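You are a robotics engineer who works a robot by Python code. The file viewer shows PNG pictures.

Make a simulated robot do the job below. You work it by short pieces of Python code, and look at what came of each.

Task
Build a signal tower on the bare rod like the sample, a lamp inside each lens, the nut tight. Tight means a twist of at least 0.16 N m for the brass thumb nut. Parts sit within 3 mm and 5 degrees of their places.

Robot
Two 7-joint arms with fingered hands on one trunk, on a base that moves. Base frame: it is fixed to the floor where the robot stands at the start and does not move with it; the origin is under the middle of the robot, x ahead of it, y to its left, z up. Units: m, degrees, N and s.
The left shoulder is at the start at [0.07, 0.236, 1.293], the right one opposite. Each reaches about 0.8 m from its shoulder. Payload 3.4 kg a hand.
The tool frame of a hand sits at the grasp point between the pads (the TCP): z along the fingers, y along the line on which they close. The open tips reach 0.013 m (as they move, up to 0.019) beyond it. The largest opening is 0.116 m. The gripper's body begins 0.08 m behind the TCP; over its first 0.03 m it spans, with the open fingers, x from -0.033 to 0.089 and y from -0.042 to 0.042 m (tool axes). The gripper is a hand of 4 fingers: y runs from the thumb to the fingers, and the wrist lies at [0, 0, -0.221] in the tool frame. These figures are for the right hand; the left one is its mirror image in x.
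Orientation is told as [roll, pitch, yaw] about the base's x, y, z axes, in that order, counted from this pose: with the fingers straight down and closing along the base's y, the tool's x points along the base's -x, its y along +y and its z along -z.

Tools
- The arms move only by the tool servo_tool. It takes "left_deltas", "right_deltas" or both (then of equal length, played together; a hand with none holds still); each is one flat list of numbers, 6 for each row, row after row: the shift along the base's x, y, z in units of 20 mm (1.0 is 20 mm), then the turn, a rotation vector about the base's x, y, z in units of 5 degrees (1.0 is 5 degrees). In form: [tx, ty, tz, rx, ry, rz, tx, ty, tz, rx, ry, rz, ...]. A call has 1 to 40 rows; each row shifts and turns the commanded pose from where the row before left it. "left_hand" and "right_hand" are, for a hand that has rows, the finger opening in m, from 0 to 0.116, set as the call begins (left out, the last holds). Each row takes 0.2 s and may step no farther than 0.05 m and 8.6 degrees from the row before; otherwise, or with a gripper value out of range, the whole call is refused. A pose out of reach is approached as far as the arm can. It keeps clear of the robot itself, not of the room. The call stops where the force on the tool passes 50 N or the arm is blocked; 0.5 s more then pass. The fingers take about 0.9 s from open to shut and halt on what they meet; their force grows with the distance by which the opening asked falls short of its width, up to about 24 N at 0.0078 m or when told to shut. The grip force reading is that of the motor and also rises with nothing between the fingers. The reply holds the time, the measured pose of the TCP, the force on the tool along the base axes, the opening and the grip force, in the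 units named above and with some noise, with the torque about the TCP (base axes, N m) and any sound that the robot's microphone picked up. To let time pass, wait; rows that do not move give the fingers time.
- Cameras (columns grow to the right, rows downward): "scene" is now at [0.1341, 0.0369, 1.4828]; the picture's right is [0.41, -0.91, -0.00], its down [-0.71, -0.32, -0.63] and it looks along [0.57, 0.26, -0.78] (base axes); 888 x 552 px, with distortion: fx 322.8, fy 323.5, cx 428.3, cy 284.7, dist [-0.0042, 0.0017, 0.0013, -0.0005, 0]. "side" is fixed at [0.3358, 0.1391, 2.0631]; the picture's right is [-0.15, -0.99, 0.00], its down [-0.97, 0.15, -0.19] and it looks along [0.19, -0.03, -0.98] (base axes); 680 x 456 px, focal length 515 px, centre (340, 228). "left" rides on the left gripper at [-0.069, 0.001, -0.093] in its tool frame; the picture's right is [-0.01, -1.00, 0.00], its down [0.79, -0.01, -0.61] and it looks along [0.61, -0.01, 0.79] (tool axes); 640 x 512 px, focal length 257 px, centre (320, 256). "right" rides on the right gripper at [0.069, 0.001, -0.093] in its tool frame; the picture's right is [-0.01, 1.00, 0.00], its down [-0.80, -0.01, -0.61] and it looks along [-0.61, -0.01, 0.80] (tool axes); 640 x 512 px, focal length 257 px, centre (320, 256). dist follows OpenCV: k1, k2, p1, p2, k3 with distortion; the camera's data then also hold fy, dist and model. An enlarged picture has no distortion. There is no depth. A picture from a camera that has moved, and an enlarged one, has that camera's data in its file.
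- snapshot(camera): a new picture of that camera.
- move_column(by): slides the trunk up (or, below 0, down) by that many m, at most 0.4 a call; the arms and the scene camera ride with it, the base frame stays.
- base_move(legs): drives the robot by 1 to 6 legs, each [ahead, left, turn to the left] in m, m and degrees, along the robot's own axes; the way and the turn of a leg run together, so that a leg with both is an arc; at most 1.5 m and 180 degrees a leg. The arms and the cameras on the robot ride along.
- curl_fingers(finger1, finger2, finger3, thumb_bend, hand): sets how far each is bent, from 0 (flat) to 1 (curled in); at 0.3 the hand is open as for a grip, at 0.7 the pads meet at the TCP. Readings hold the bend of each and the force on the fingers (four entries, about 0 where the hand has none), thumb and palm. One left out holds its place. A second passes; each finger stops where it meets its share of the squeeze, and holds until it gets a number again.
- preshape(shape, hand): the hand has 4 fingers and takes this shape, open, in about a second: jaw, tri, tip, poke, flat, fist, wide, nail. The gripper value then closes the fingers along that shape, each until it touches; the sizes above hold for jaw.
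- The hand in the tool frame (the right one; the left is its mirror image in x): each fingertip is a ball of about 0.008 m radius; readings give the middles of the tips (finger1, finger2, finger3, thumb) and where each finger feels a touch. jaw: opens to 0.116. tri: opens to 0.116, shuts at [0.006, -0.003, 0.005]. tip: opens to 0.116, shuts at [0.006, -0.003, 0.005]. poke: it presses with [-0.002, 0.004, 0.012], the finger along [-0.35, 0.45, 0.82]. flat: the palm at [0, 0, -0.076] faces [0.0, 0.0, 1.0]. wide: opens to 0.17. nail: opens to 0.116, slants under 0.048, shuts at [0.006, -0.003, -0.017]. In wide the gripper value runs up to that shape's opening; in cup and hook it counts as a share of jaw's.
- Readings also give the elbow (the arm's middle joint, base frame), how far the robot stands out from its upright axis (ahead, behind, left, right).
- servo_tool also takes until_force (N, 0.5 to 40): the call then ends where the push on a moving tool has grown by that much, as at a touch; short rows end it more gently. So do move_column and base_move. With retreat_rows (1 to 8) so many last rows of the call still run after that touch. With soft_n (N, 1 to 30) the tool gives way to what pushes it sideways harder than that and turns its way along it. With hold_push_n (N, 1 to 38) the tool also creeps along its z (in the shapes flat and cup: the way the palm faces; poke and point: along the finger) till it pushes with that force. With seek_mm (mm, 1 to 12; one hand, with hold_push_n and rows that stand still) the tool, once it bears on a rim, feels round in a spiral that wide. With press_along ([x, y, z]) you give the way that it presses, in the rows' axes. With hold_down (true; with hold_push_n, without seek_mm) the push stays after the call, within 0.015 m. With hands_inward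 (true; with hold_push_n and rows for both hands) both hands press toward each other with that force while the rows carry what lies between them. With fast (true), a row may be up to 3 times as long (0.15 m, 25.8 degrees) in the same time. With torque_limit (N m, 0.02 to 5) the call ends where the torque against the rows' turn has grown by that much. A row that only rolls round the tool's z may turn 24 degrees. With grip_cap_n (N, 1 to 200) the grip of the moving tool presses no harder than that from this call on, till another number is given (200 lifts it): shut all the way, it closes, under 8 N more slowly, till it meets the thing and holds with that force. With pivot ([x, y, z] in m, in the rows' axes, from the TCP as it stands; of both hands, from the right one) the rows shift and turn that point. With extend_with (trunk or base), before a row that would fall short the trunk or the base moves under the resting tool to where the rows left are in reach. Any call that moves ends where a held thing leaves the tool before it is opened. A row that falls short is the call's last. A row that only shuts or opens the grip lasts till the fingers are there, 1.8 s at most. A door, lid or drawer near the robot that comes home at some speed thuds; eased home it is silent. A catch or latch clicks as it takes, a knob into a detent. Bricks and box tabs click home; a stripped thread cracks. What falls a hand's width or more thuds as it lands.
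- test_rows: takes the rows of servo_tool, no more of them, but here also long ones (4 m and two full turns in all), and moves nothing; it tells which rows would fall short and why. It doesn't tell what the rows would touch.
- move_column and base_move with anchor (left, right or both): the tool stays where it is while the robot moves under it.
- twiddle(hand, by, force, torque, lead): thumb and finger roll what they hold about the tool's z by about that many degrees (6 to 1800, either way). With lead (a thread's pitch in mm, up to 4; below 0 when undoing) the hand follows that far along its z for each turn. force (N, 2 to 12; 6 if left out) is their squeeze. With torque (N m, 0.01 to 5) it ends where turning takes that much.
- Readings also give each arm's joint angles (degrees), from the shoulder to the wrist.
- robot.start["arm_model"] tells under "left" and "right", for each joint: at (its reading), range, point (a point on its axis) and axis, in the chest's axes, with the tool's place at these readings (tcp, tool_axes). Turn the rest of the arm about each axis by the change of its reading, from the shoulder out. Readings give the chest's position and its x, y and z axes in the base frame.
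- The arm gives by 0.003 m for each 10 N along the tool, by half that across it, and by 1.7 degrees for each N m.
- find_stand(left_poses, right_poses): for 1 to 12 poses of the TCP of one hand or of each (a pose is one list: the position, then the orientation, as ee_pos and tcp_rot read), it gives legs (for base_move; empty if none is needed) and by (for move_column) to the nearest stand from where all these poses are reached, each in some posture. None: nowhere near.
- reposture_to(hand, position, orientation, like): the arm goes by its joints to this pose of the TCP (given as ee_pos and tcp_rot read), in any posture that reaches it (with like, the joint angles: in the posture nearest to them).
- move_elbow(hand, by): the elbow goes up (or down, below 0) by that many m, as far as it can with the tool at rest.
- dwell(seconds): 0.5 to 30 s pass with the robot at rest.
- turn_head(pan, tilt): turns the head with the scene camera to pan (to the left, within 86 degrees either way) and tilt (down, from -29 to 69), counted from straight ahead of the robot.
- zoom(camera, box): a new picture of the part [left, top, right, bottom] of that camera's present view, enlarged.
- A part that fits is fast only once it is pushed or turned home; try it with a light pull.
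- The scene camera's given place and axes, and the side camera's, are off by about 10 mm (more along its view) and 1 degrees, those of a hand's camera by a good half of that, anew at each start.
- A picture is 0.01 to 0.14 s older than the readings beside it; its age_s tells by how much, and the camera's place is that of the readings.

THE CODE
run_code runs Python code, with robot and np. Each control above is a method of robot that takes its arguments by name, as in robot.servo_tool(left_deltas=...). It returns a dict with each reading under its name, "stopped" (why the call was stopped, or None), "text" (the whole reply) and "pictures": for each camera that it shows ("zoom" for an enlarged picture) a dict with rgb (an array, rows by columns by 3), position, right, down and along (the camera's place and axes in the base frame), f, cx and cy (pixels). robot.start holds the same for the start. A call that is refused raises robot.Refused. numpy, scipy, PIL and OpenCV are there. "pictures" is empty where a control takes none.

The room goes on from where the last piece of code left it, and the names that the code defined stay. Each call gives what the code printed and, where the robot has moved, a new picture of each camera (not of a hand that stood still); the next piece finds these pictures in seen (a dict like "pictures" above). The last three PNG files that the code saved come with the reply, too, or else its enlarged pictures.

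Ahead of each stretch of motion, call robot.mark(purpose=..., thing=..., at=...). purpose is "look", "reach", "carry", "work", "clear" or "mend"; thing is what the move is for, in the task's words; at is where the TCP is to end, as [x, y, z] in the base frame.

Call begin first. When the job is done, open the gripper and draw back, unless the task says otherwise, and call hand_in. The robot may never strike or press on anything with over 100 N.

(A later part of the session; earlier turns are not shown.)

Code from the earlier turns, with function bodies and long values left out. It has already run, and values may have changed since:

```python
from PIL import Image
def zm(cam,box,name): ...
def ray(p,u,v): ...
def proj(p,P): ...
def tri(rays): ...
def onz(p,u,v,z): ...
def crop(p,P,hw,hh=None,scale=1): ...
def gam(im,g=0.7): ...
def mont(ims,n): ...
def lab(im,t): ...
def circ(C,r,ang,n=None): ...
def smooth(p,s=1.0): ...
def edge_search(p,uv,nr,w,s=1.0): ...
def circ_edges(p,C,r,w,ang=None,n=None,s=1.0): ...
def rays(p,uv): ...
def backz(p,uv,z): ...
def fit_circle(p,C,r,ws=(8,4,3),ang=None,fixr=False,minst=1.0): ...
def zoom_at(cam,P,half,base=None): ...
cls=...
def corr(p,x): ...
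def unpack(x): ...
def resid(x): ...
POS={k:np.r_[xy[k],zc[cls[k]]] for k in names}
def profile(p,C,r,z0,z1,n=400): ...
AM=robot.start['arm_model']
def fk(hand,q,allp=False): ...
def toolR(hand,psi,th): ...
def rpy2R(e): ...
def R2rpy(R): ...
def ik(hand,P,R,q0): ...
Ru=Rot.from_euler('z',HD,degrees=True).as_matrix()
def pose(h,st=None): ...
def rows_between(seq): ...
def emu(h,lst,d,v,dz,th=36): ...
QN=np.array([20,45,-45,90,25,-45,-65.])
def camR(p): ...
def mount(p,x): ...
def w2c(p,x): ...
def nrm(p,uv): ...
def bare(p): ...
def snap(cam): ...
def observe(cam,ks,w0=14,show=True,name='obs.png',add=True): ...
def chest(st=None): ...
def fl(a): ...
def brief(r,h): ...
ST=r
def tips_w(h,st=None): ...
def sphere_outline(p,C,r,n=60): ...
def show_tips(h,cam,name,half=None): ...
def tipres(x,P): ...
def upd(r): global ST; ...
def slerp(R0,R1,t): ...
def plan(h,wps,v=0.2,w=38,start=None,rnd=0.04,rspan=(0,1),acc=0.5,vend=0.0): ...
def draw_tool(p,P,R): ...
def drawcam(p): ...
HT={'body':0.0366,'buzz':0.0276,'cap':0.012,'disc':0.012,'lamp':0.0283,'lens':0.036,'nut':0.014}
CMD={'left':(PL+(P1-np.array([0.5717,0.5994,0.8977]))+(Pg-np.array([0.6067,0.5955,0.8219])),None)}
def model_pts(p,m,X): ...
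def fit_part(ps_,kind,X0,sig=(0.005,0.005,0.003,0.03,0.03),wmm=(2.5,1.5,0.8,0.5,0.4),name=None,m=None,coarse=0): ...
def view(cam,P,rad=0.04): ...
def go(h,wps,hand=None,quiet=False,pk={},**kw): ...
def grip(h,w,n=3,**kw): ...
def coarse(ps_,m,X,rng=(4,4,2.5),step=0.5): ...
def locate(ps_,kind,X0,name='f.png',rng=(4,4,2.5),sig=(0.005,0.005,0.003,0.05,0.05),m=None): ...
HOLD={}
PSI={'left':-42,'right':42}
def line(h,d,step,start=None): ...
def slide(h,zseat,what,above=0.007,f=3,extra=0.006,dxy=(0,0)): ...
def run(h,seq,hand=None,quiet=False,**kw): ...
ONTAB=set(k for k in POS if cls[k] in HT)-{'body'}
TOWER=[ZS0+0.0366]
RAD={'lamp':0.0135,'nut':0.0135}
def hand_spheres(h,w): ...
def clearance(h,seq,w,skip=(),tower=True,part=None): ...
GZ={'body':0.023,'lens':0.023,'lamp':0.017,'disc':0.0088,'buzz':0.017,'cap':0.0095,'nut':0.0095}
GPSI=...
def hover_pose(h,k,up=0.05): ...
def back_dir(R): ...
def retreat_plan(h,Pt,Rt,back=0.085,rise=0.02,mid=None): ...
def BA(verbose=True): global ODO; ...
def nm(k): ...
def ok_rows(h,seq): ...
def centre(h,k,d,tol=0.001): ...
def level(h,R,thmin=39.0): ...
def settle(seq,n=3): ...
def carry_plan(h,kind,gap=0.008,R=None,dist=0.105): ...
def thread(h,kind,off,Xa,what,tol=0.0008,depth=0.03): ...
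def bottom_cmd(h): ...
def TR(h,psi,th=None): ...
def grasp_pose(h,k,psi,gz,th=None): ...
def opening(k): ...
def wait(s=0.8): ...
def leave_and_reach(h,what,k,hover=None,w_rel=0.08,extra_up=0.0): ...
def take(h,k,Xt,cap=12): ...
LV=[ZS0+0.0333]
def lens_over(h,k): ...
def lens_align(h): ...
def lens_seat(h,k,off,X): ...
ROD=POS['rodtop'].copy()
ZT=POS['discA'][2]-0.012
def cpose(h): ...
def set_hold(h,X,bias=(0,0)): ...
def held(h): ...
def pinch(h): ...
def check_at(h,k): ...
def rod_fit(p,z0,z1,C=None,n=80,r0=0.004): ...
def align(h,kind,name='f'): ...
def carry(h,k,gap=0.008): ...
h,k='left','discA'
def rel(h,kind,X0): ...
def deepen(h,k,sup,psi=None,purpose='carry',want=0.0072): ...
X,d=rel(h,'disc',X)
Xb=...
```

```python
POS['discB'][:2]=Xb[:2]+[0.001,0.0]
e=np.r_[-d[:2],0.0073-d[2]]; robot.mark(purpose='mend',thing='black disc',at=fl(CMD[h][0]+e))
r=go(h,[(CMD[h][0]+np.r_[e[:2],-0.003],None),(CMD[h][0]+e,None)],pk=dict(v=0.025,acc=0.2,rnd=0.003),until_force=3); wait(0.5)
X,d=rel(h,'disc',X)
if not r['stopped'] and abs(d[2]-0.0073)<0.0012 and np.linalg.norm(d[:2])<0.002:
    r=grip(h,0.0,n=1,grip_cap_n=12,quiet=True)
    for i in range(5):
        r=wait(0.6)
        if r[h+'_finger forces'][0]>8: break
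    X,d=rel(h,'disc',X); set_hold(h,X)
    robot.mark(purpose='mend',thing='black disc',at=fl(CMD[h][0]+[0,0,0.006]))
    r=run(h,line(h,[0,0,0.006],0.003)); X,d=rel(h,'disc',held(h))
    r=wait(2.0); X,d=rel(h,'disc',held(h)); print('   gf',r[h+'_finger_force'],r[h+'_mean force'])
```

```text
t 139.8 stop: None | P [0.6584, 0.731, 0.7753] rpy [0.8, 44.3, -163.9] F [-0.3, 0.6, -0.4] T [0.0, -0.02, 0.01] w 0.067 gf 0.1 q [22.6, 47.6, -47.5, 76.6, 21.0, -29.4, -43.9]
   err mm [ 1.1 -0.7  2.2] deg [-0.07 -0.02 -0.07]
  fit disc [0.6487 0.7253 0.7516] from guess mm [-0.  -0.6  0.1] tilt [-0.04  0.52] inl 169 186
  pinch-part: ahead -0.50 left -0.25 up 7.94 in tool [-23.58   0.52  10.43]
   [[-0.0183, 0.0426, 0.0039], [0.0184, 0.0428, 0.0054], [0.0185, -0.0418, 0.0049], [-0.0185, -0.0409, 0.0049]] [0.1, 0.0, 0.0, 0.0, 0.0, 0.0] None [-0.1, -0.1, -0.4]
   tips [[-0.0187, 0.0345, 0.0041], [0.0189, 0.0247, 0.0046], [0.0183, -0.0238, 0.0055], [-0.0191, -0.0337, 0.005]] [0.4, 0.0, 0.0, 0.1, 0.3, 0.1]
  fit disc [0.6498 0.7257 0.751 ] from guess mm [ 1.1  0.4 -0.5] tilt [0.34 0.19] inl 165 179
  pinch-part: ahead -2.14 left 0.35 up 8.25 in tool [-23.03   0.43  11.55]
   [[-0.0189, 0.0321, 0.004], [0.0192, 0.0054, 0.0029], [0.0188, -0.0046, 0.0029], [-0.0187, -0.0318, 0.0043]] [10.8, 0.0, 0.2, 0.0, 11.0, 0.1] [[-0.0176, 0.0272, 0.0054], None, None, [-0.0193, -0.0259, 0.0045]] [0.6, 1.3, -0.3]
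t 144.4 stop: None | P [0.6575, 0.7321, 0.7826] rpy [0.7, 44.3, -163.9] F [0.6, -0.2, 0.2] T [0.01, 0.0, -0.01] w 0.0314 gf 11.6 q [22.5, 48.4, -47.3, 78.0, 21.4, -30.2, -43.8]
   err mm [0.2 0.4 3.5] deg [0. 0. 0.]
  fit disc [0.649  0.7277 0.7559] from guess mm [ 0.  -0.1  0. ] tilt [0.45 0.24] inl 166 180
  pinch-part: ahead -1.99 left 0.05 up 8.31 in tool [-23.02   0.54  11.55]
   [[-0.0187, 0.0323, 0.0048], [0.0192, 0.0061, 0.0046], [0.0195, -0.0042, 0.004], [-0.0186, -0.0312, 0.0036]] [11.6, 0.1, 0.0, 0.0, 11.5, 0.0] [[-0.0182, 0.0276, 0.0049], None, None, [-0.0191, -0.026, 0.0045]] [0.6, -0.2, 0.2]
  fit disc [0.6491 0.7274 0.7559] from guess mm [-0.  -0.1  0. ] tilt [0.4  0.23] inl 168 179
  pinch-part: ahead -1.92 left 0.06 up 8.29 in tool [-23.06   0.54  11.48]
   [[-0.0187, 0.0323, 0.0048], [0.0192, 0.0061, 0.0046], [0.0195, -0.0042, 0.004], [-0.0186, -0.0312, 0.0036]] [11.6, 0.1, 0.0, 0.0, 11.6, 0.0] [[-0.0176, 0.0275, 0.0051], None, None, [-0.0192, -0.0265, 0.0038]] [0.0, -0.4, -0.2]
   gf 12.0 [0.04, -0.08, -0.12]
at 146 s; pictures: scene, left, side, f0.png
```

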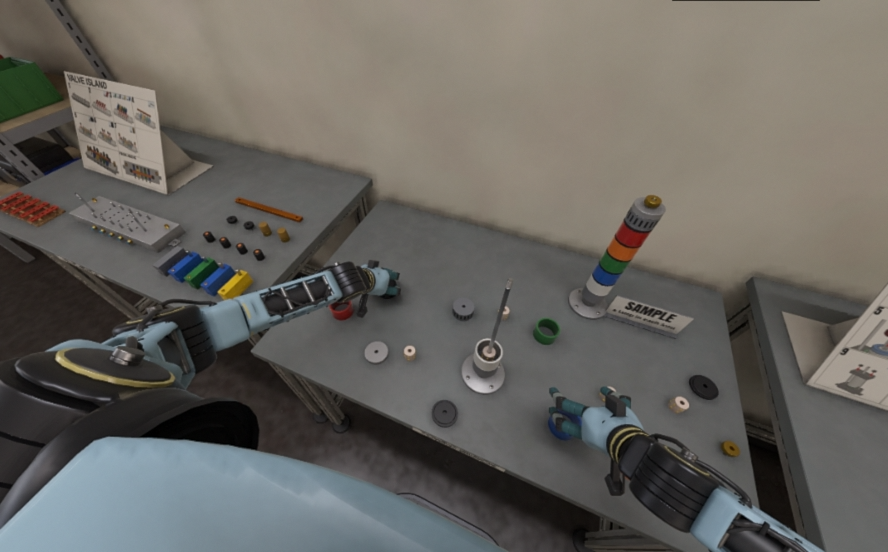

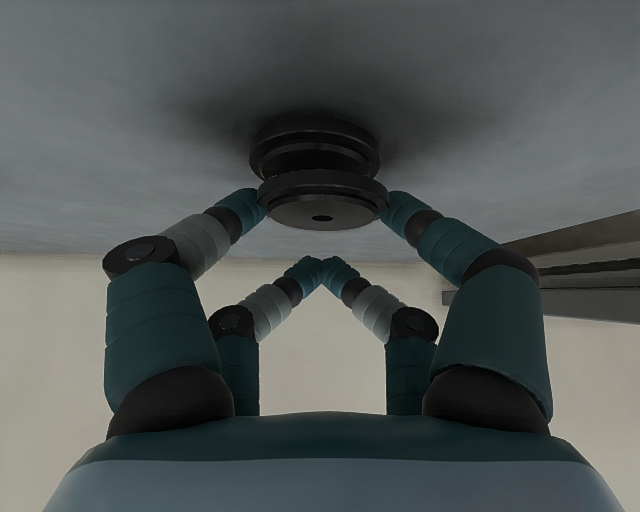

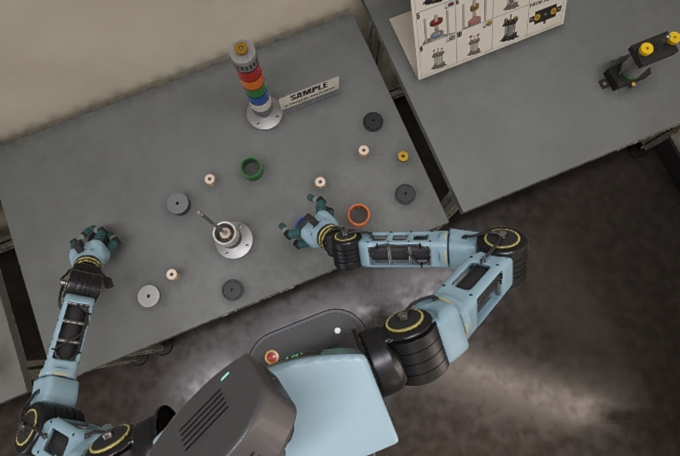

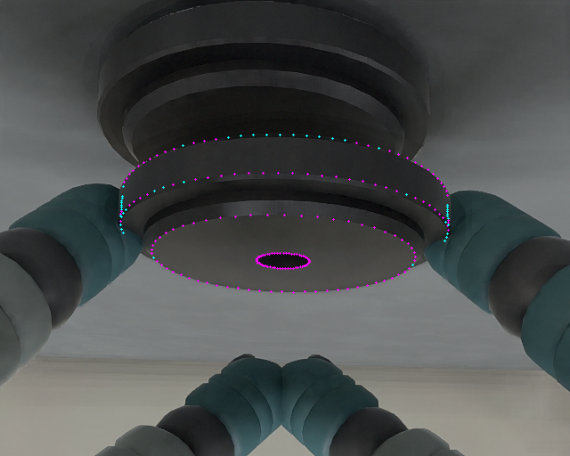

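```python
def resync(h):
    P=(pose(h)[0]+cpose(h)[0])/2; print('  resync',((P-CMD[h][0])*1000).round(1)); CMD[h]=(P,CMD[h][1])
resync(h); set_hold(h,X); H0=HOLD[h][0].copy()
R=level(h,TR(h,-18)); Pt=np.r_[ROD[:2],ZT+0.045]+Ru@np.array([0.075,0.2,0])-R@HOLD[h][0]
seq=plan(h,[(CMD[h][0]+[0,0,0.02],None),(Pt,R)],start=CMD[h],v=0.15,acc=0.4,rspan=(0.1,1),rnd=0.02)
if clearance(h,seq,0.05,part='disc')>0.003 and ok_rows(h,seq):
    robot.mark(purpose='carry',thing='black disc',at=fl(Pt)); r=run(h,seq); X,d=rel(h,'disc',held(h))
```

```text
resync [ 0.  -0.6  2.3]
  lean 44.4
  clear [('discB', 6), ('red', 40), ('cap', 59), ('lampA', 62)]
  test: every row is in reach
t 148.3 stop: None | P [0.6353, 0.598, 0.8068] rpy [0.9, 44.5, 175.2] F [0.3, -0.1, -0.5] T [0.01, 0.04, -0.02] w 0.0314 gf 11.7 q [21.5, 53.2, -54.2, 97.2, 24.3, -31.4, -52.3]
   err mm [-0.2 -1.4 -0.8] deg [ 0.37 -0.16  0.08]
  fit disc [0.6277 0.5982 0.7805] from guess mm [ 0.1 -0.  -0. ] tilt [ 0.4  -0.15] inl 176 186
  pinch-part: ahead -2.05 left 0.08 up 8.31 in tool [-23.     0.56  11.57]
   [[-0.0187, 0.0323, 0.0048], [0.0192, 0.0061, 0.0046], [0.0195, -0.0042, 0.004], [-0.0186, -0.0312, 0.0036]] [11.6, 0.0, 0.0, 0.1, 11.6, 0.0] [[-0.0179, 0.0274, 0.0049], None, None, [-0.0193, -0.0257, 0.0034]] [0.3, -0.1, -0.5]
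at 148 s; pictures: scene, left, side, f0.png
```

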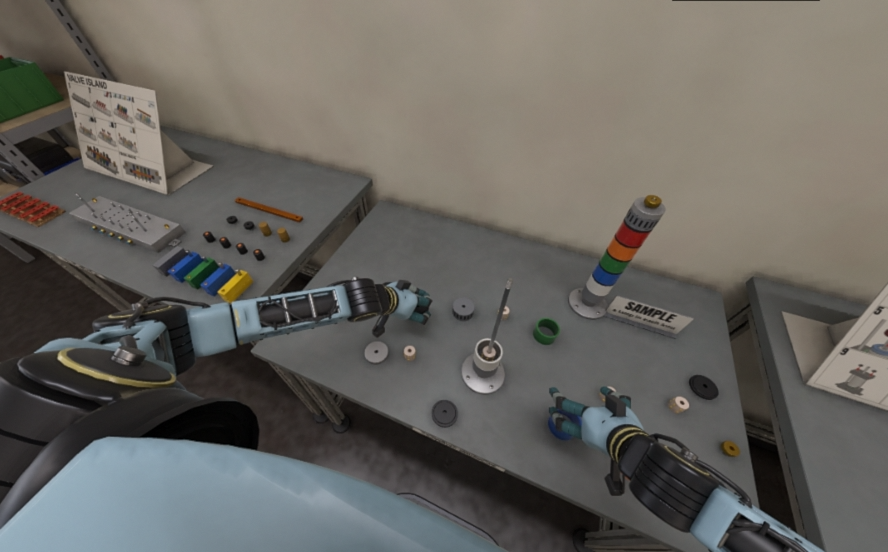

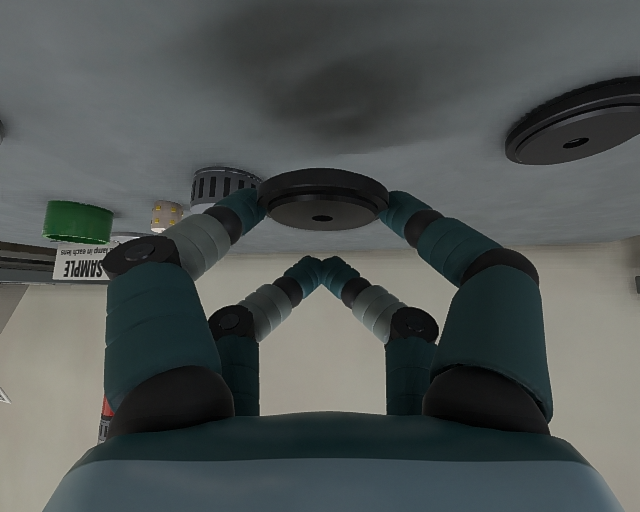

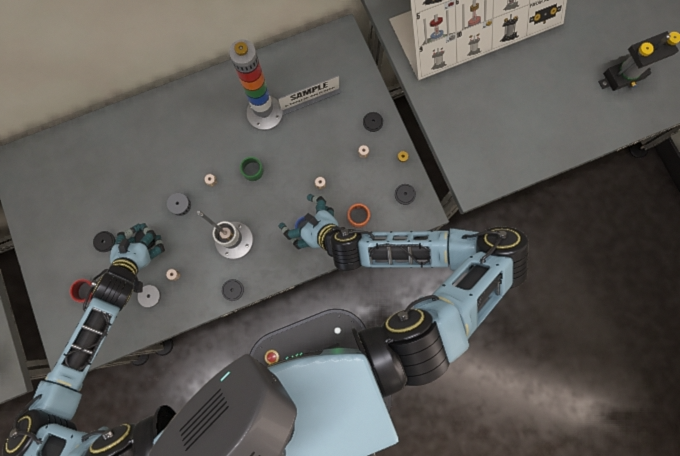

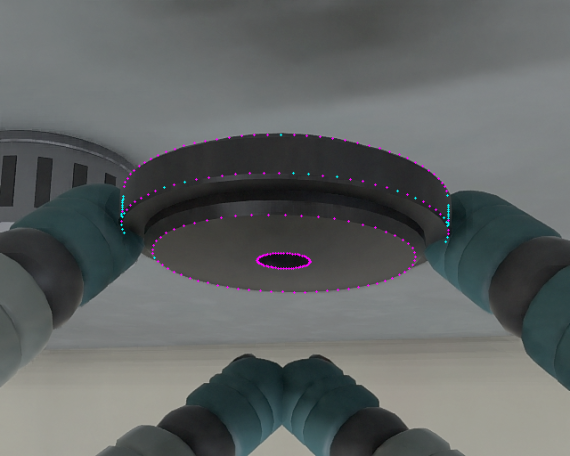

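```python
def wrist_min(h,seq):
    cp,cR=chest(); sh=cp+cR@np.array(AM[h]['point'][1])
    return min(np.linalg.norm(P+R@np.array([0,0,-0.221])-sh) for P,R in seq)
for j4 in(120,130,135,140,144):
    q=QN.copy();q[3]=j4; pts=fk('left',q,True)[2]; print(j4,np.linalg.norm(pts[5]-pts[1]).round(3),end='; ')
def carry_plan(h,kind,gap=0.008,R=None,dist=0.105):
    R=level(h,TR(h,PSI[h])) if R is None else R
    Pt=ROD+[0,0,gap]-R@HOLD[h][0]; P=CMD[h][0]; s=1 if h=='left' else -1
    d=Ru.T@(P-Pt); a0=np.degrees(np.arctan2(d[0],s*d[1])); L=np.hypot(d[0],d[1]); cands=[]
    for a,dd in((np.clip(a0,-20,50),dist),(np.clip(a0,0,30),dist),(15,dist),(30,dist+0.01)):
        u=Ru@np.array([np.sin(np.radians(a)),s*np.cos(np.radians(a)),0]); w2=Pt+u*dd+[0,0,0.014]; w3=Pt+[0,0,0.014]
        lift=max(0.015,ZT+0.055-(P+CMD[h][1]@HOLD[h][0])[2]); w1=P+[0,0,lift]
        cands.append([w1,w2,w3])
    for f,zz in((0.6,0.35),(0.85,0.3),(1.0,0.3)):
        cands.append([w1,np.r_[w1[:2]+(w2[:2]-w1[:2])*f,w1[2]+(w2[2]-w1[2])*zz],w2,w3])
    for wp in cands:
        seq=plan(h,[(w,None) for w in wp]+[(Pt,R)],start=CMD[h],v=0.17,acc=0.35,rspan=(0.08,0.8),rnd=0.035)
        wm=wrist_min(h,seq)
        if wm<0.275: print('  wrist near',round(wm,3)); continue
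        c=clearance(h,seq[1:],0.056 if kind not in RAD else 0.026,part=kind)
        if c>0.005 and ok_rows(h,seq+[(Pt-[0,0,ROD[2]-TOWER[0]],R)]): print('  wrist',round(wm,3)); return settle(seq)
    raise RuntimeError('no path')
def carry(h,k,gap=0.008):
    kind=cls[k]; seq=carry_plan(h,kind,gap)[:-3]
    robot.mark(purpose='carry',thing=nm(k),at=fl(seq[-1][0])); r=run(h,seq)
    if r['stopped']: print(r['text']); raise RuntimeError('stopped')
    wait(1.0); print('  forces',ST[h+'_finger forces'])
    return align(h,kind)
set_hold(h,X); off,Xa=carry(h,k)
```

```text
120 0.339; 130 0.297; 135 0.275; 140 0.253; 144 0.234;   lean 44.3
  clear [('rod', 13), ('lampA', 66), ('discB', 67), ('cap', 67)]
  test: every row is in reach
  wrist 0.295
t 152.4 stop: None | P [0.6051, 0.384, 1.1034] rpy [1.4, 44.4, 151.2] F [-0.6, -0.5, -0.5] T [0.0, 0.01, -0.02] w 0.0313 gf 11.7 q [57.9, 43.1, -53.8, 131.0, 55.6, -76.9, -56.1]
   err mm [ 0.6 -0.6 -2.1] deg [-0.01 -0.09 -0.27]
  forces [11.5, 0.0, 0.0, 0.0, 11.5, 0.0]
  fit disc [0.5968 0.3881 1.0779] from guess mm [0.1 0.4 0.1] tilt [-0.32  0.2 ] inl 164 179
  fit disc [0.5962 0.3892 1.078 ] from guess mm [-0.5  1.   0.1] tilt [-0.45  0.37] inl 106 120
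  rod lat hand -0.57 r 3.969 sd 0.06 | scene 0.03 r 3.91 sd 0.04
  offsets: hand lat 0.86 range -0.08/1.00 scene lat 1.38 -> [0.1  1.04] resid [ 0.1  -0.4  -0.34 -1.42] gap 4.7
at 153 s; pictures: scene, left, side, f0.png, f1.png
```

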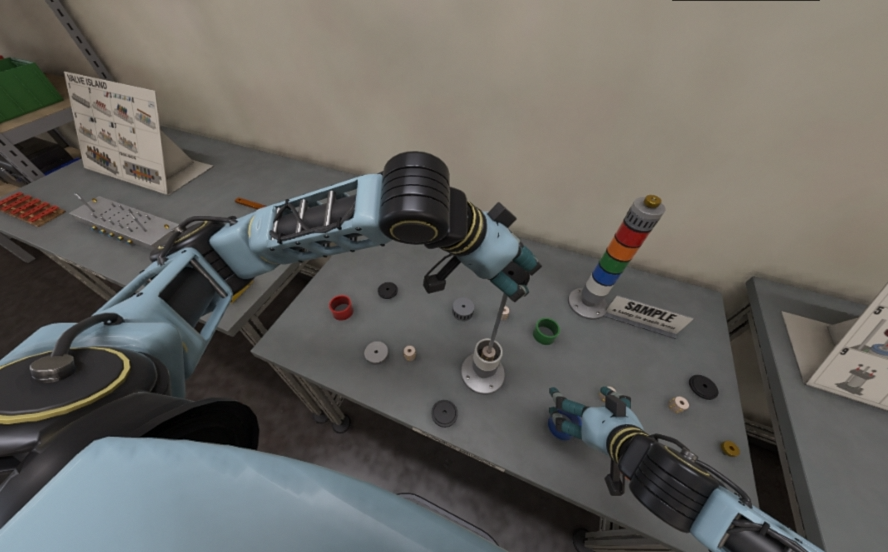

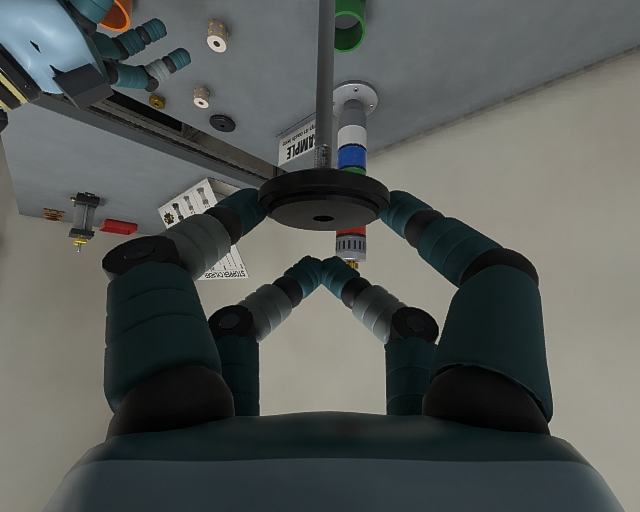

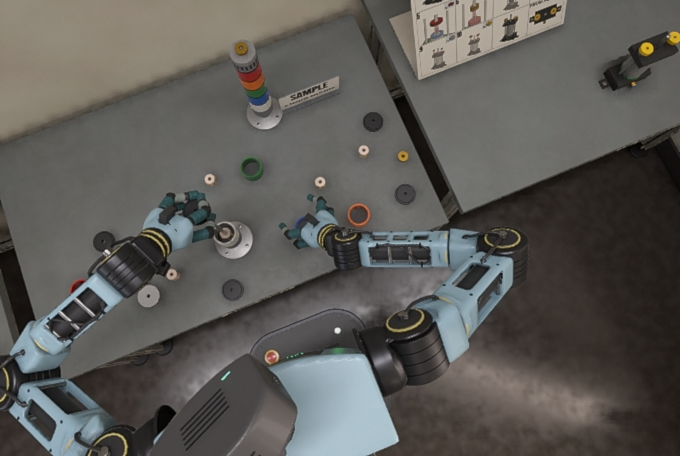

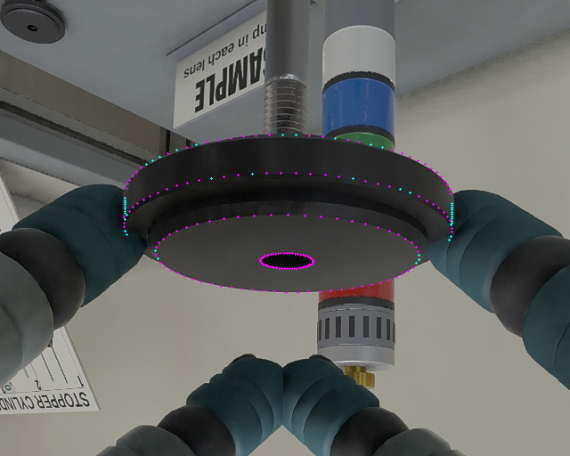

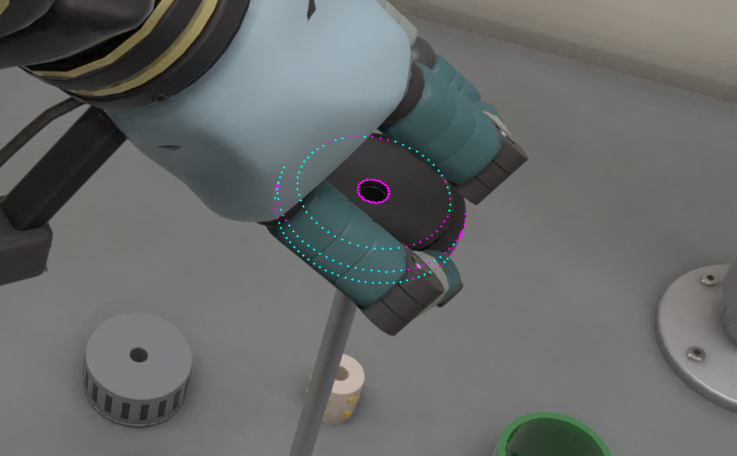

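```python
RNH={'left':0.00399,'right':0.00394}
def align(h,kind,name='f'):
    Xh=held(h); rad=0.04 if kind not in RAD else 0.028
    Xa=locate([view(h,Xh[:3]+[0,0,HT[kind]/2],rad)],kind,Xh,name=name+'0.png',rng=(2.4,2.4,2))
    l1,r1,n1,s1,D=rod_fit(view(h,ROD-[0,0,0.04],0.022),ROD[2]-0.06,ROD[2]-0.02)
    ps_=view('scene',ROD,0.07); l2,r2,n2,s2,_=rod_fit(ps_,ROD[2]-0.11,ROD[2]-0.05)
    Xs=locate([ps_],kind,Xa,name=name+'1.png',sig=(0.003,0.003,0.001,0.005,0.005),rng=(2.4,2.4,0.5))
    da=Xa[:2]-ROD[:2]; o1=da@n1-l1; o2=(Xs[:2]-ROD[:2])@n2-l2; f1=np.array([n1[1],-n1[0]]); rg=da@f1-D*(RNH[h]/r1-1)
    sg=np.array([0.12,0.2,0.8,0.9]); A=np.array([n1,n2,f1,f1])/sg[:,None]; b=np.array([o1,o2,da@f1,rg])/sg; off=np.linalg.lstsq(A,b,rcond=None)[0]
    print('  rod lat hand %.2f r %.3f sd %.2f | scene %.2f r %.2f sd %.2f'%tuple(1000*np.array([l1,r1,s1,l2,r2,s2])))
    print('  offsets: hand lat %.2f range %.2f/%.2f scene lat %.2f ->'%(o1*1000,da@f1*1000,rg*1000,o2*1000),(off*1000).round(2),'resid',((A@off-b)*sg*1000).round(2),'gap %.1f'%((Xa[2]-ROD[2])*1000))
    set_hold(h,Xa); return off,Xa
def thread(h,kind,off,Xa,what,tol=0.0008,depth=0.02,f=2.5):
    for i in range(2):
        if np.linalg.norm(off)<tol: break
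        dz=max(0,min(0.003,Xa[2]-ROD[2]-0.003))
        e=np.r_[-off*0.85,-dz]; robot.mark(purpose='carry',thing=what,at=fl(CMD[h][0]+e))
        run(h,line(h,e,0.002),quiet=True); wait(0.6); off,Xa=align(h,kind)
    if np.linalg.norm(off)>0.0011: print('NOT ALIGNED'); return False
    gap=Xa[2]-ROD[2]
    seq=line(h,np.r_[-off*0.7,-0.002],0.004); seq+=line(h,[0,0,-(gap+depth-0.002)],0.003,seq[-1])[1:]
    robot.mark(purpose='carry',thing=what,at=fl(seq[-1][0]))
    r=run(h,seq,until_force=f)
    Xh=held(h); X=locate([view(h,Xh[:3]+[0,0,HT[kind]/2],0.04)],kind,Xh,name='f2.png')
    good=(not r['stopped']) and np.linalg.norm(X[:3]-Xh[:3])<0.0015 and np.degrees(np.hypot(*X[3:]))<4
    if good: set_hold(h,X)
    return good
okk=thread(h,'disc',np.array([-0.0003,0.00125]),Xa,'black disc'); print(okk)
```

```text
fit disc [0.5969 0.3875 1.0767] from guess mm [ 0.1 -0.1 -0.1] tilt [-0.25  0.26] inl 168 188
  fit disc [0.5975 0.3886 1.0766] from guess mm [ 0.6  1.1 -0.1] tilt [-0.28  0.23] inl 100 118
  rod lat hand -0.60 r 3.992 sd 0.05 | scene 0.03 r 3.90 sd 0.04
  offsets: hand lat 0.38 range 0.37/0.44 scene lat 0.51 -> [0.04 0.44] resid [ 0.02 -0.09 -0.55 -0.62] gap 3.5
t 157.0 stop: None | P [0.6045, 0.3841, 1.0792] rpy [1.4, 44.4, 151.2] F [-0.3, -0.5, 0.7] T [0.01, -0.02, -0.01] w 0.0313 gf 12.3 q [54.9, 44.0, -55.8, 131.2, 52.0, -73.9, -56.3]
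   err mm [-0.2  0.9 -1.2] deg [-0.01 -0.09 -0.27]
  fit disc [0.5986 0.3868 1.0546] from guess mm [ 0.2 -0.1 -0.1] tilt [-0.28  0.09] inl 145 171
True
at 157 s; pictures: scene, left, side, f0.png, f1.png, f2.png
```

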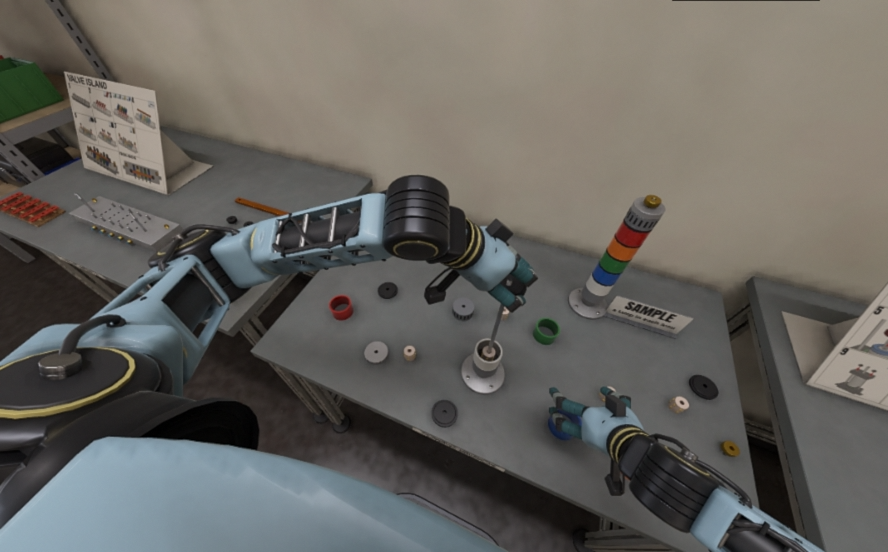

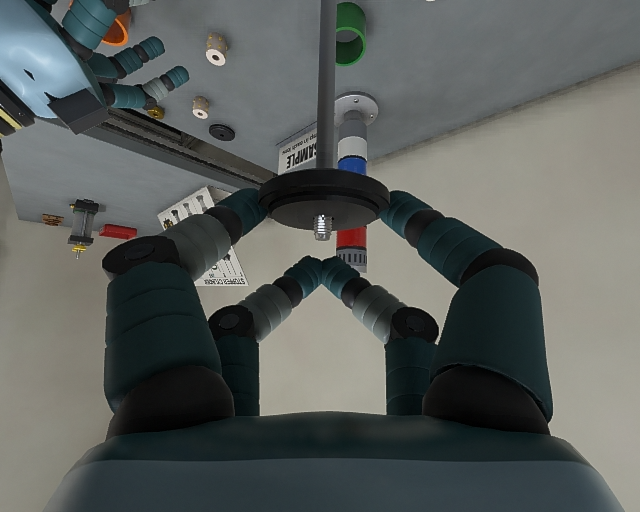

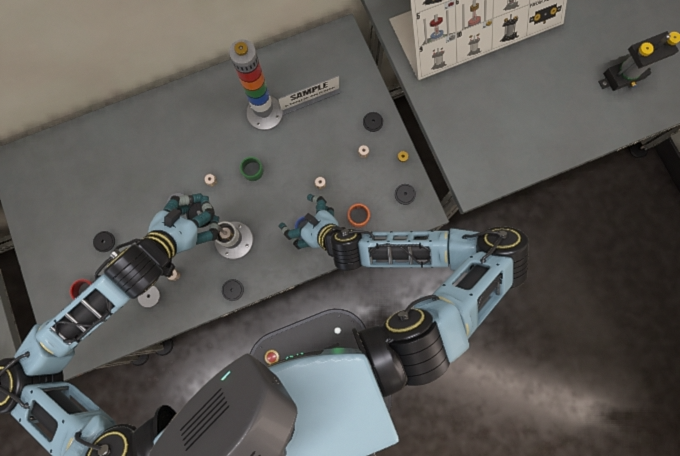

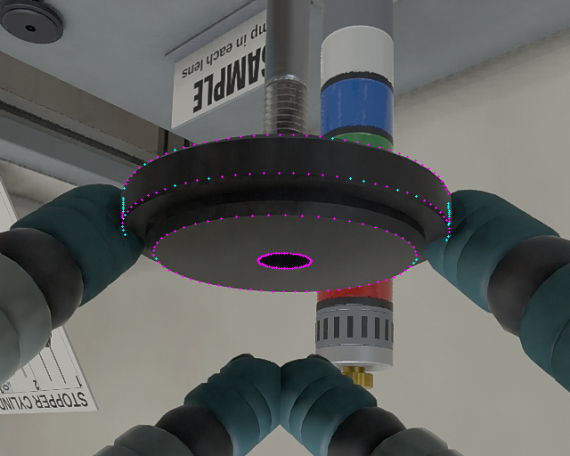

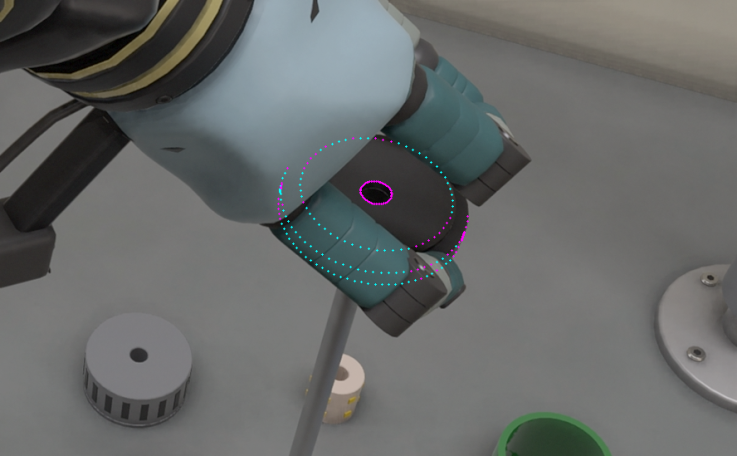

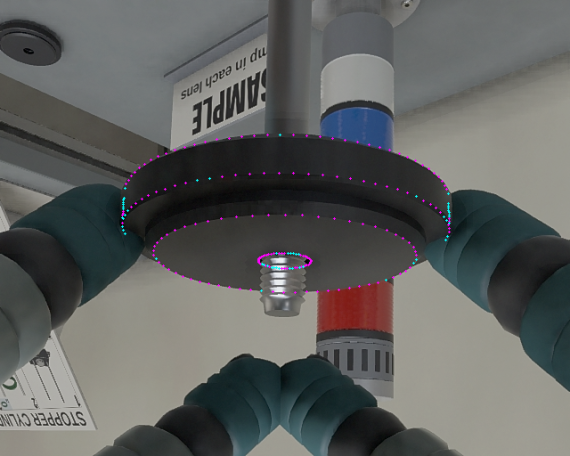

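```python
def slide(h,zseat,what,kind,above=0.007,f=3,extra=0.005):
    z=held(h)[2]*0.5+0.5*bottom_cmd(h); d=z-zseat
    robot.mark(purpose='carry',thing=what,at=fl(CMD[h][0]-[0,0,d]))
    if d>above+0.012:
        r=go(h,[(CMD[h][0]-[0,0,d-above],None)],pk=dict(v=0.075,acc=0.2)); d=above
        if r['stopped']: raise RuntimeError('stopped')
        Xh=held(h); X=locate([view(h,Xh[:3]+[0,0,HT[kind]/2],0.04)],kind,Xh,name='f0.png')
        if np.linalg.norm(X[:3]-Xh[:3])>0.002 or np.degrees(np.hypot(*X[3:]))>4: raise RuntimeError('part shifted')
    r=run(h,line(h,[0,0,-(d+extra)],0.002),until_force=f)
    Xh=held(h); X=locate([view(h,Xh[:3]+[0,0,HT[kind]/2],0.045)],kind,Xh,name='f1.png')
    print('   over seat mm',round((X[2]-zseat)*1000,1),round((bottom_cmd(h)-zseat)*1000,1),r[h+'_finger forces']); return X
X=slide(h,LV[0]+0.036-0.0028,'black disc','disc')
```

```text
t 160.8 stop: None | P [0.6055, 0.3826, 0.8753] rpy [1.4, 44.4, 151.1] F [0.0, -0.1, 0.1] T [-0.02, 0.04, 0.02] w 0.0313 gf 12.2 q [34.0, 43.0, -69.1, 115.0, 25.4, -47.3, -58.0]
   err mm [ 0.8 -0.6 -1.4] deg [-0.01 -0.09 -0.37]
  fit disc [0.5982 0.3855 0.85  ] from guess mm [-0.4  0.3  0.1] tilt [-0.35  0.39] inl 142 157
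t 162.4 stop: stopped in row 6 (left hand): the force on the tool changed by as much as was asked; the commanded pose now lies on the row's line, as far along as the tool got | P [0.6055, 0.3835, 0.8702] rpy [1.2, 44.2, 151.1] F [0.7, -0.1, 2.0] T [0.06, -0.01, 0.0] w 0.0312 gf 11.9 q [33.6, 42.8, -69.4, 114.2, 25.0, -46.6, -58.1]
   err mm [0.8 0.3 5.5] deg [ 0.22  0.02 -0.23]
  fit disc [0.5972 0.3878 0.845 ] from guess mm [-0.7  0.7  0.4] tilt [-0.24  0.42] inl 140 154
   over seat mm 0.4 1.2 [11.4, 0.1, 0.0, 0.0, 11.9, 0.0]
at 162 s; pictures: scene, left, side, f0.png, f1.png
```

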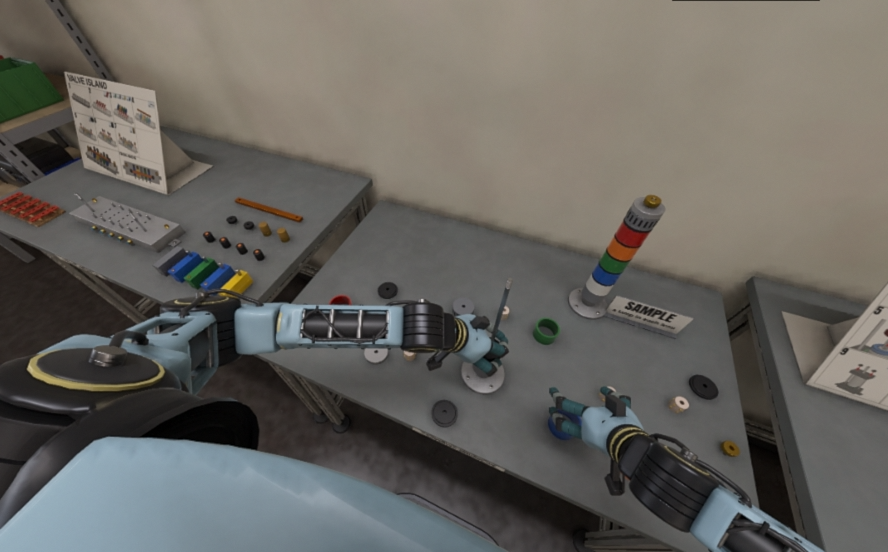

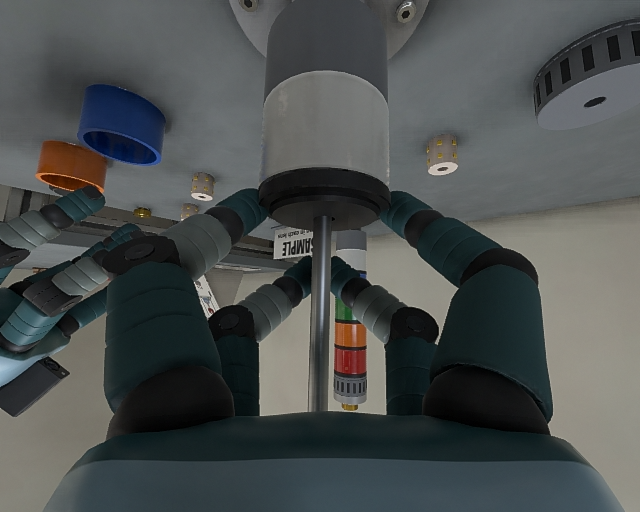

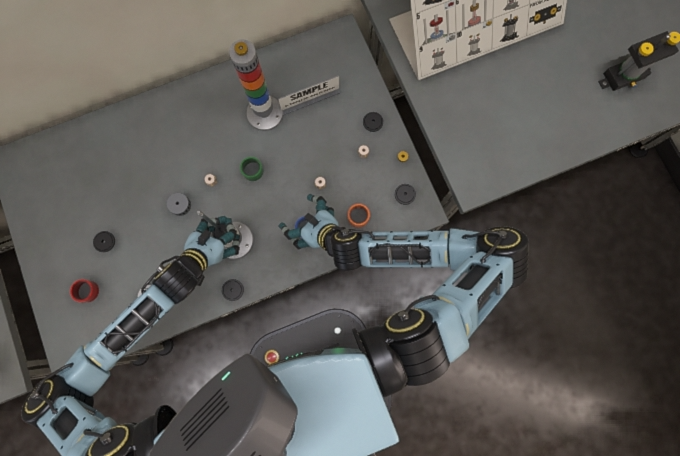

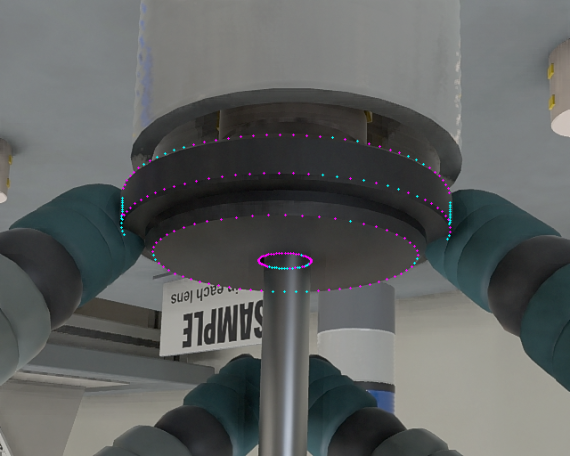

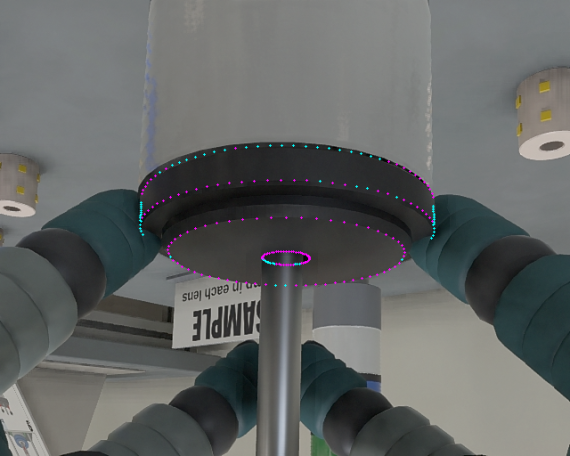

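```python
def leave_and_reach(h,what,k,hover=None,w_rel=0.08,extra_up=0.0,mids=(),fwd=0.0006):
    Pg,Rg=grasp_pose(h,k,GPSI[k],GZ[cls[k]]+extra_up); Pg=Pg-back_dir(Rg)*fwd; P,R=CMD[h]
    up=0.045; end=Pg+[0,0,hover] if hover else Pg
    for back,rise in((0.08,0.01),(0.09,0.0),(0.075,-0.01),(0.10,0.0),(0.085,-0.03)):
        w1=P+back_dir(R)*back+[0,0,rise]
        wp=[(w1,None)]+[(np.r_[ROD[:2],0]+Ru@np.array(m),None) for m in mids]+([(end,Rg)] if hover else [(Pg+[0,0,up],None),(Pg,Rg)])
        pts=[P]+[w[0] for w in wp]; L=sum(np.linalg.norm(b-a) for a,b in zip(pts[:-1],pts[1:]))
        seq=plan(h,wp,start=CMD[h],v=0.17,rspan=(0.8*back/L,1 if hover else 1-0.8*up/L),rnd=0.03,acc=0.35)
        c=clearance(h,seq,w_rel); wm=wrist_min(h,seq); print('  wrist',round(wm,3))
        if c>0.004 and wm>0.262 and ok_rows(h,seq): break
    else: raise RuntimeError('no path')
    robot.mark(purpose='clear',thing=what,at=fl(w1))
    r=grip(h,w_rel,n=1,quiet=True,grip_cap_n=200)
    if min(abs(t[1]) for t in r[h+'_fingertips'])<w_rel/2: r=wait(0.5)
    robot.mark(purpose='reach',thing=nm(k),at=fl(end))
    r=run(h,seq)
    if r['stopped']: raise RuntimeError('stopped')
    return r
def tower_check(name='t.png'):
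    top=TOWER[0]; p=view('scene',np.r_[ROD[:2],top-0.03],0.06)
    a=gam(p['rgb']).copy(); Image.fromarray(a).save(name); return p
LV[0]+=0.0418; TOWER[0]=LV[0]+0.0036
k='lampC'
r=leave_and_reach(h,'black disc',k,mids=[(0.07,0.125,0.86)]); wait(0.6); Xt,d=check_at(h,k)
p=tower_check()
Xd=locate([p],'disc',np.r_[ROD[:2],TOWER[0]-0.012],name='f1.png',sig=(0.001,0.001,0.003,0.02,0.02),rng=(0.8,0.8,3))
```

```text
clear [('tower', 11), ('buzz', 19), ('rod', 20), ('green', 23)]
  wrist 0.318
  test: every row is in reach
   tips [[-0.0186, 0.0476, 0.0052], [0.0195, 0.0464, 0.0048], [0.0187, -0.0482, 0.0046], [-0.0181, -0.0495, 0.0051]] [0.0, 0.0, 0.1, 0.0, 0.0, 0.0]
t 167.4 stop: None | P [0.7737, 0.4202, 0.7727] rpy [-0.2, 43.1, 142.1] F [-0.3, 0.6, -0.5] T [-0.01, -0.05, 0.0] w 0.081 gf 0.0 q [49.8, 10.3, -71.0, 38.8, 87.5, -28.2, -134.1]
   err mm [ 1.3  0.3 -0.2] deg [ 0.05 -0.17 -0.26]
  fit lamp [0.7633 0.4262 0.7384] from guess mm [-0.3 -0.4  0.1] tilt [-0.04 -0.04] inl 164 198
  pinch-part: ahead 0.8 left 1.2 up 15.2
  fit disc [0.5968 0.3883 0.8446] from guess mm [ 0.2  0.5 -0.3] tilt [-0.73  1.71] inl 188 198
at 168 s; pictures: scene, left, side, f0.png, t.png, f1.png
```

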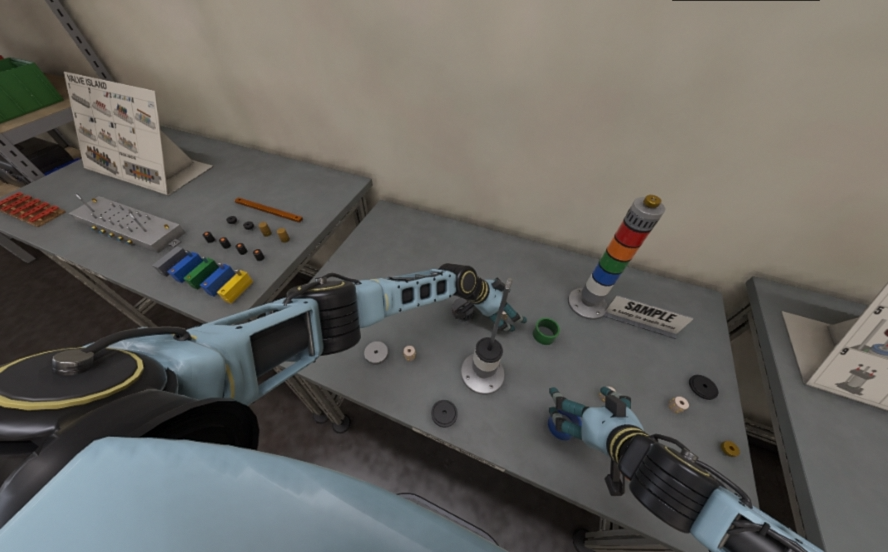

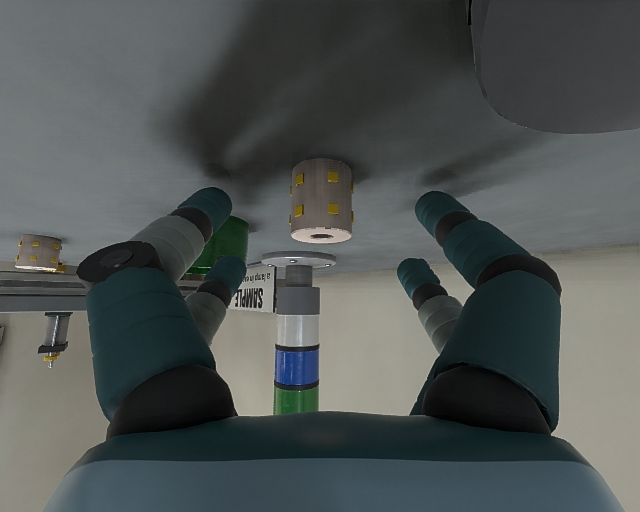

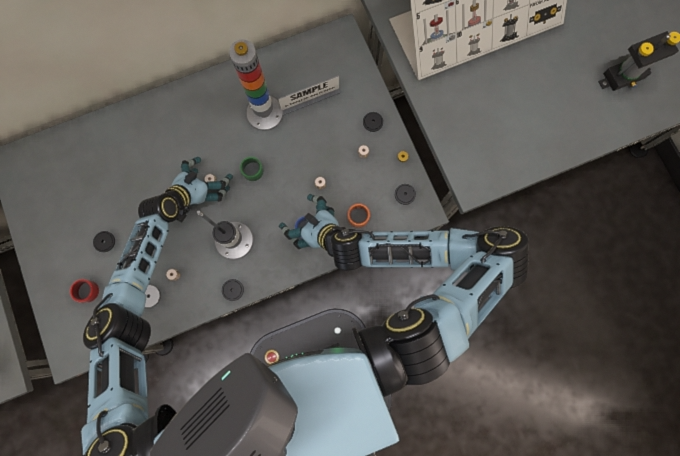

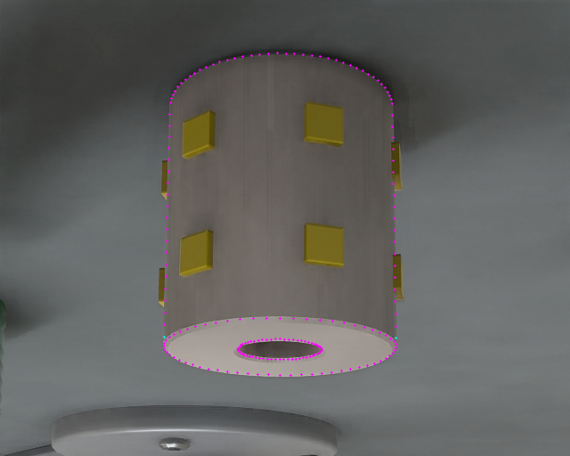

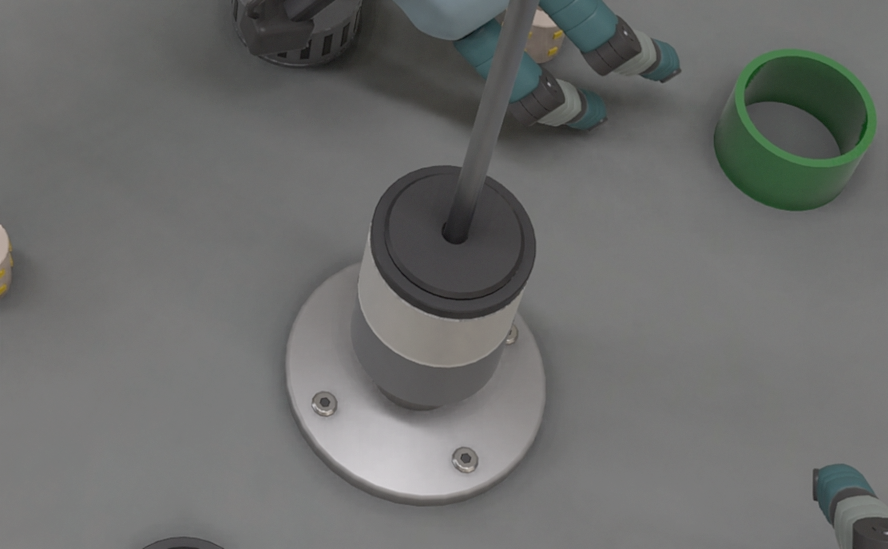

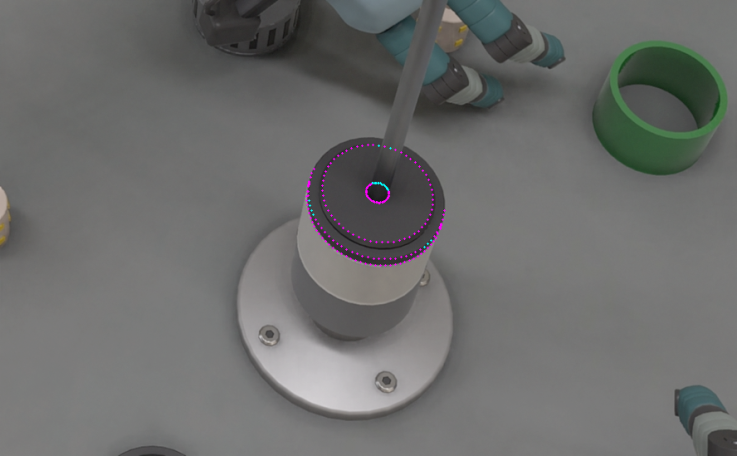

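```python
def take(h,k,Xt,cap=12,need=0.6):
    kind=cls[k]; robot.mark(purpose='reach',thing=nm(k),at=fl(CMD[h][0]))
    r=grip(h,0.0,n=1,grip_cap_n=cap,quiet=True)
    for i in range(7):
        r=wait(0.5); f=r[h+'_finger forces']
        if min(f[0],f[4])>need*cap: break
    else: print('  SQUEEZE LOW')
    r=wait(0.5); f=r[h+'_finger forces']
    print('  forces',f,'gf',r[h+'_finger_force'],'F',r[h+'_mean force'],'tips',r[h+'_fingertips'][0],r[h+'_fingertips'][3])
    X0=np.r_[pinch(h)[:2],Xt[2]]
    X=locate([view(h,X0+[0,0,HT[kind]/2],0.04 if kind not in RAD else 0.026)],kind,X0,name='f1.png')
    set_hold(h,X); ONTAB.discard(k); print('  pinch-part',((pinch(h)-X[:3])*1000).round(1))
    if min(f[0],f[4])<need*cap or np.degrees(np.hypot(*X[3:]))>5: raise RuntimeError('poor hold')
    return X
X=take(h,k,Xt)
off,Xa=carry(h,k)
```

```text
tips [[-0.0187, 0.0201, 0.0038], [0.0184, 0.0058, 0.0028], [0.019, -0.0061, 0.0042], [-0.0184, -0.0164, 0.0039]] [4.8, 0.0, 0.0, 0.0, 4.8, 0.1]
  forces [8.3, 0.1, 0.0, 0.1, 8.4, 0.1] gf 10.3 F [-0.1, 0.18, -0.63] tips [-0.0187, 0.0201, 0.0038] [-0.0174, -0.0158, 0.004]
  fit lamp [0.7614 0.4263 0.7409] from guess mm [-1.6  1.6  2.4] tilt [ 0.16 -1.38] inl 140 185
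  pinch-part [ 1.6 -1.6 15.9]
  lean 41.9
  clear [('rod', 8), ('buzz', 25), ('green', 43), ('tower', 66)]
  test: every row is in reach
  wrist 0.305
t 178.0 stop: None | P [0.6097, 0.3814, 1.1117] rpy [0.8, 42.1, 150.9] F [0.0, -0.7, 0.1] T [0.01, -0.01, -0.01] w 0.0118 gf 12.5 q [76.9, 46.6, -69.8, 128.5, 63.7, -70.1, -50.3]
   err mm [ 0.2 -1.9 -0.3] deg [ 0.09 -0.24 -0.14]
  forces [9.9, 0.0, 0.0, 0.1, 10.1, 0.0]
  fit lamp [0.5963 0.3869 1.0799] from guess mm [-0.9  0.3 -0.1] tilt [-0.25 -0.02] inl 147 180
  fit lamp [0.5957 0.387  1.0798] from guess mm [-0.6  0.1 -0.2] tilt [-0.2  -0.02] inl 106 114
  rod lat hand -0.03 r 3.950 sd 0.02 | scene -0.02 r 3.93 sd 0.01
  offsets: hand lat -0.94 range 0.09/-0.95 scene lat -0.47 -> [-0.73 -0.68] resid [-0.    0.01 -0.4   0.65] gap 6.7
at 179 s; pictures: scene, left, side, f0.png, f1.png
```

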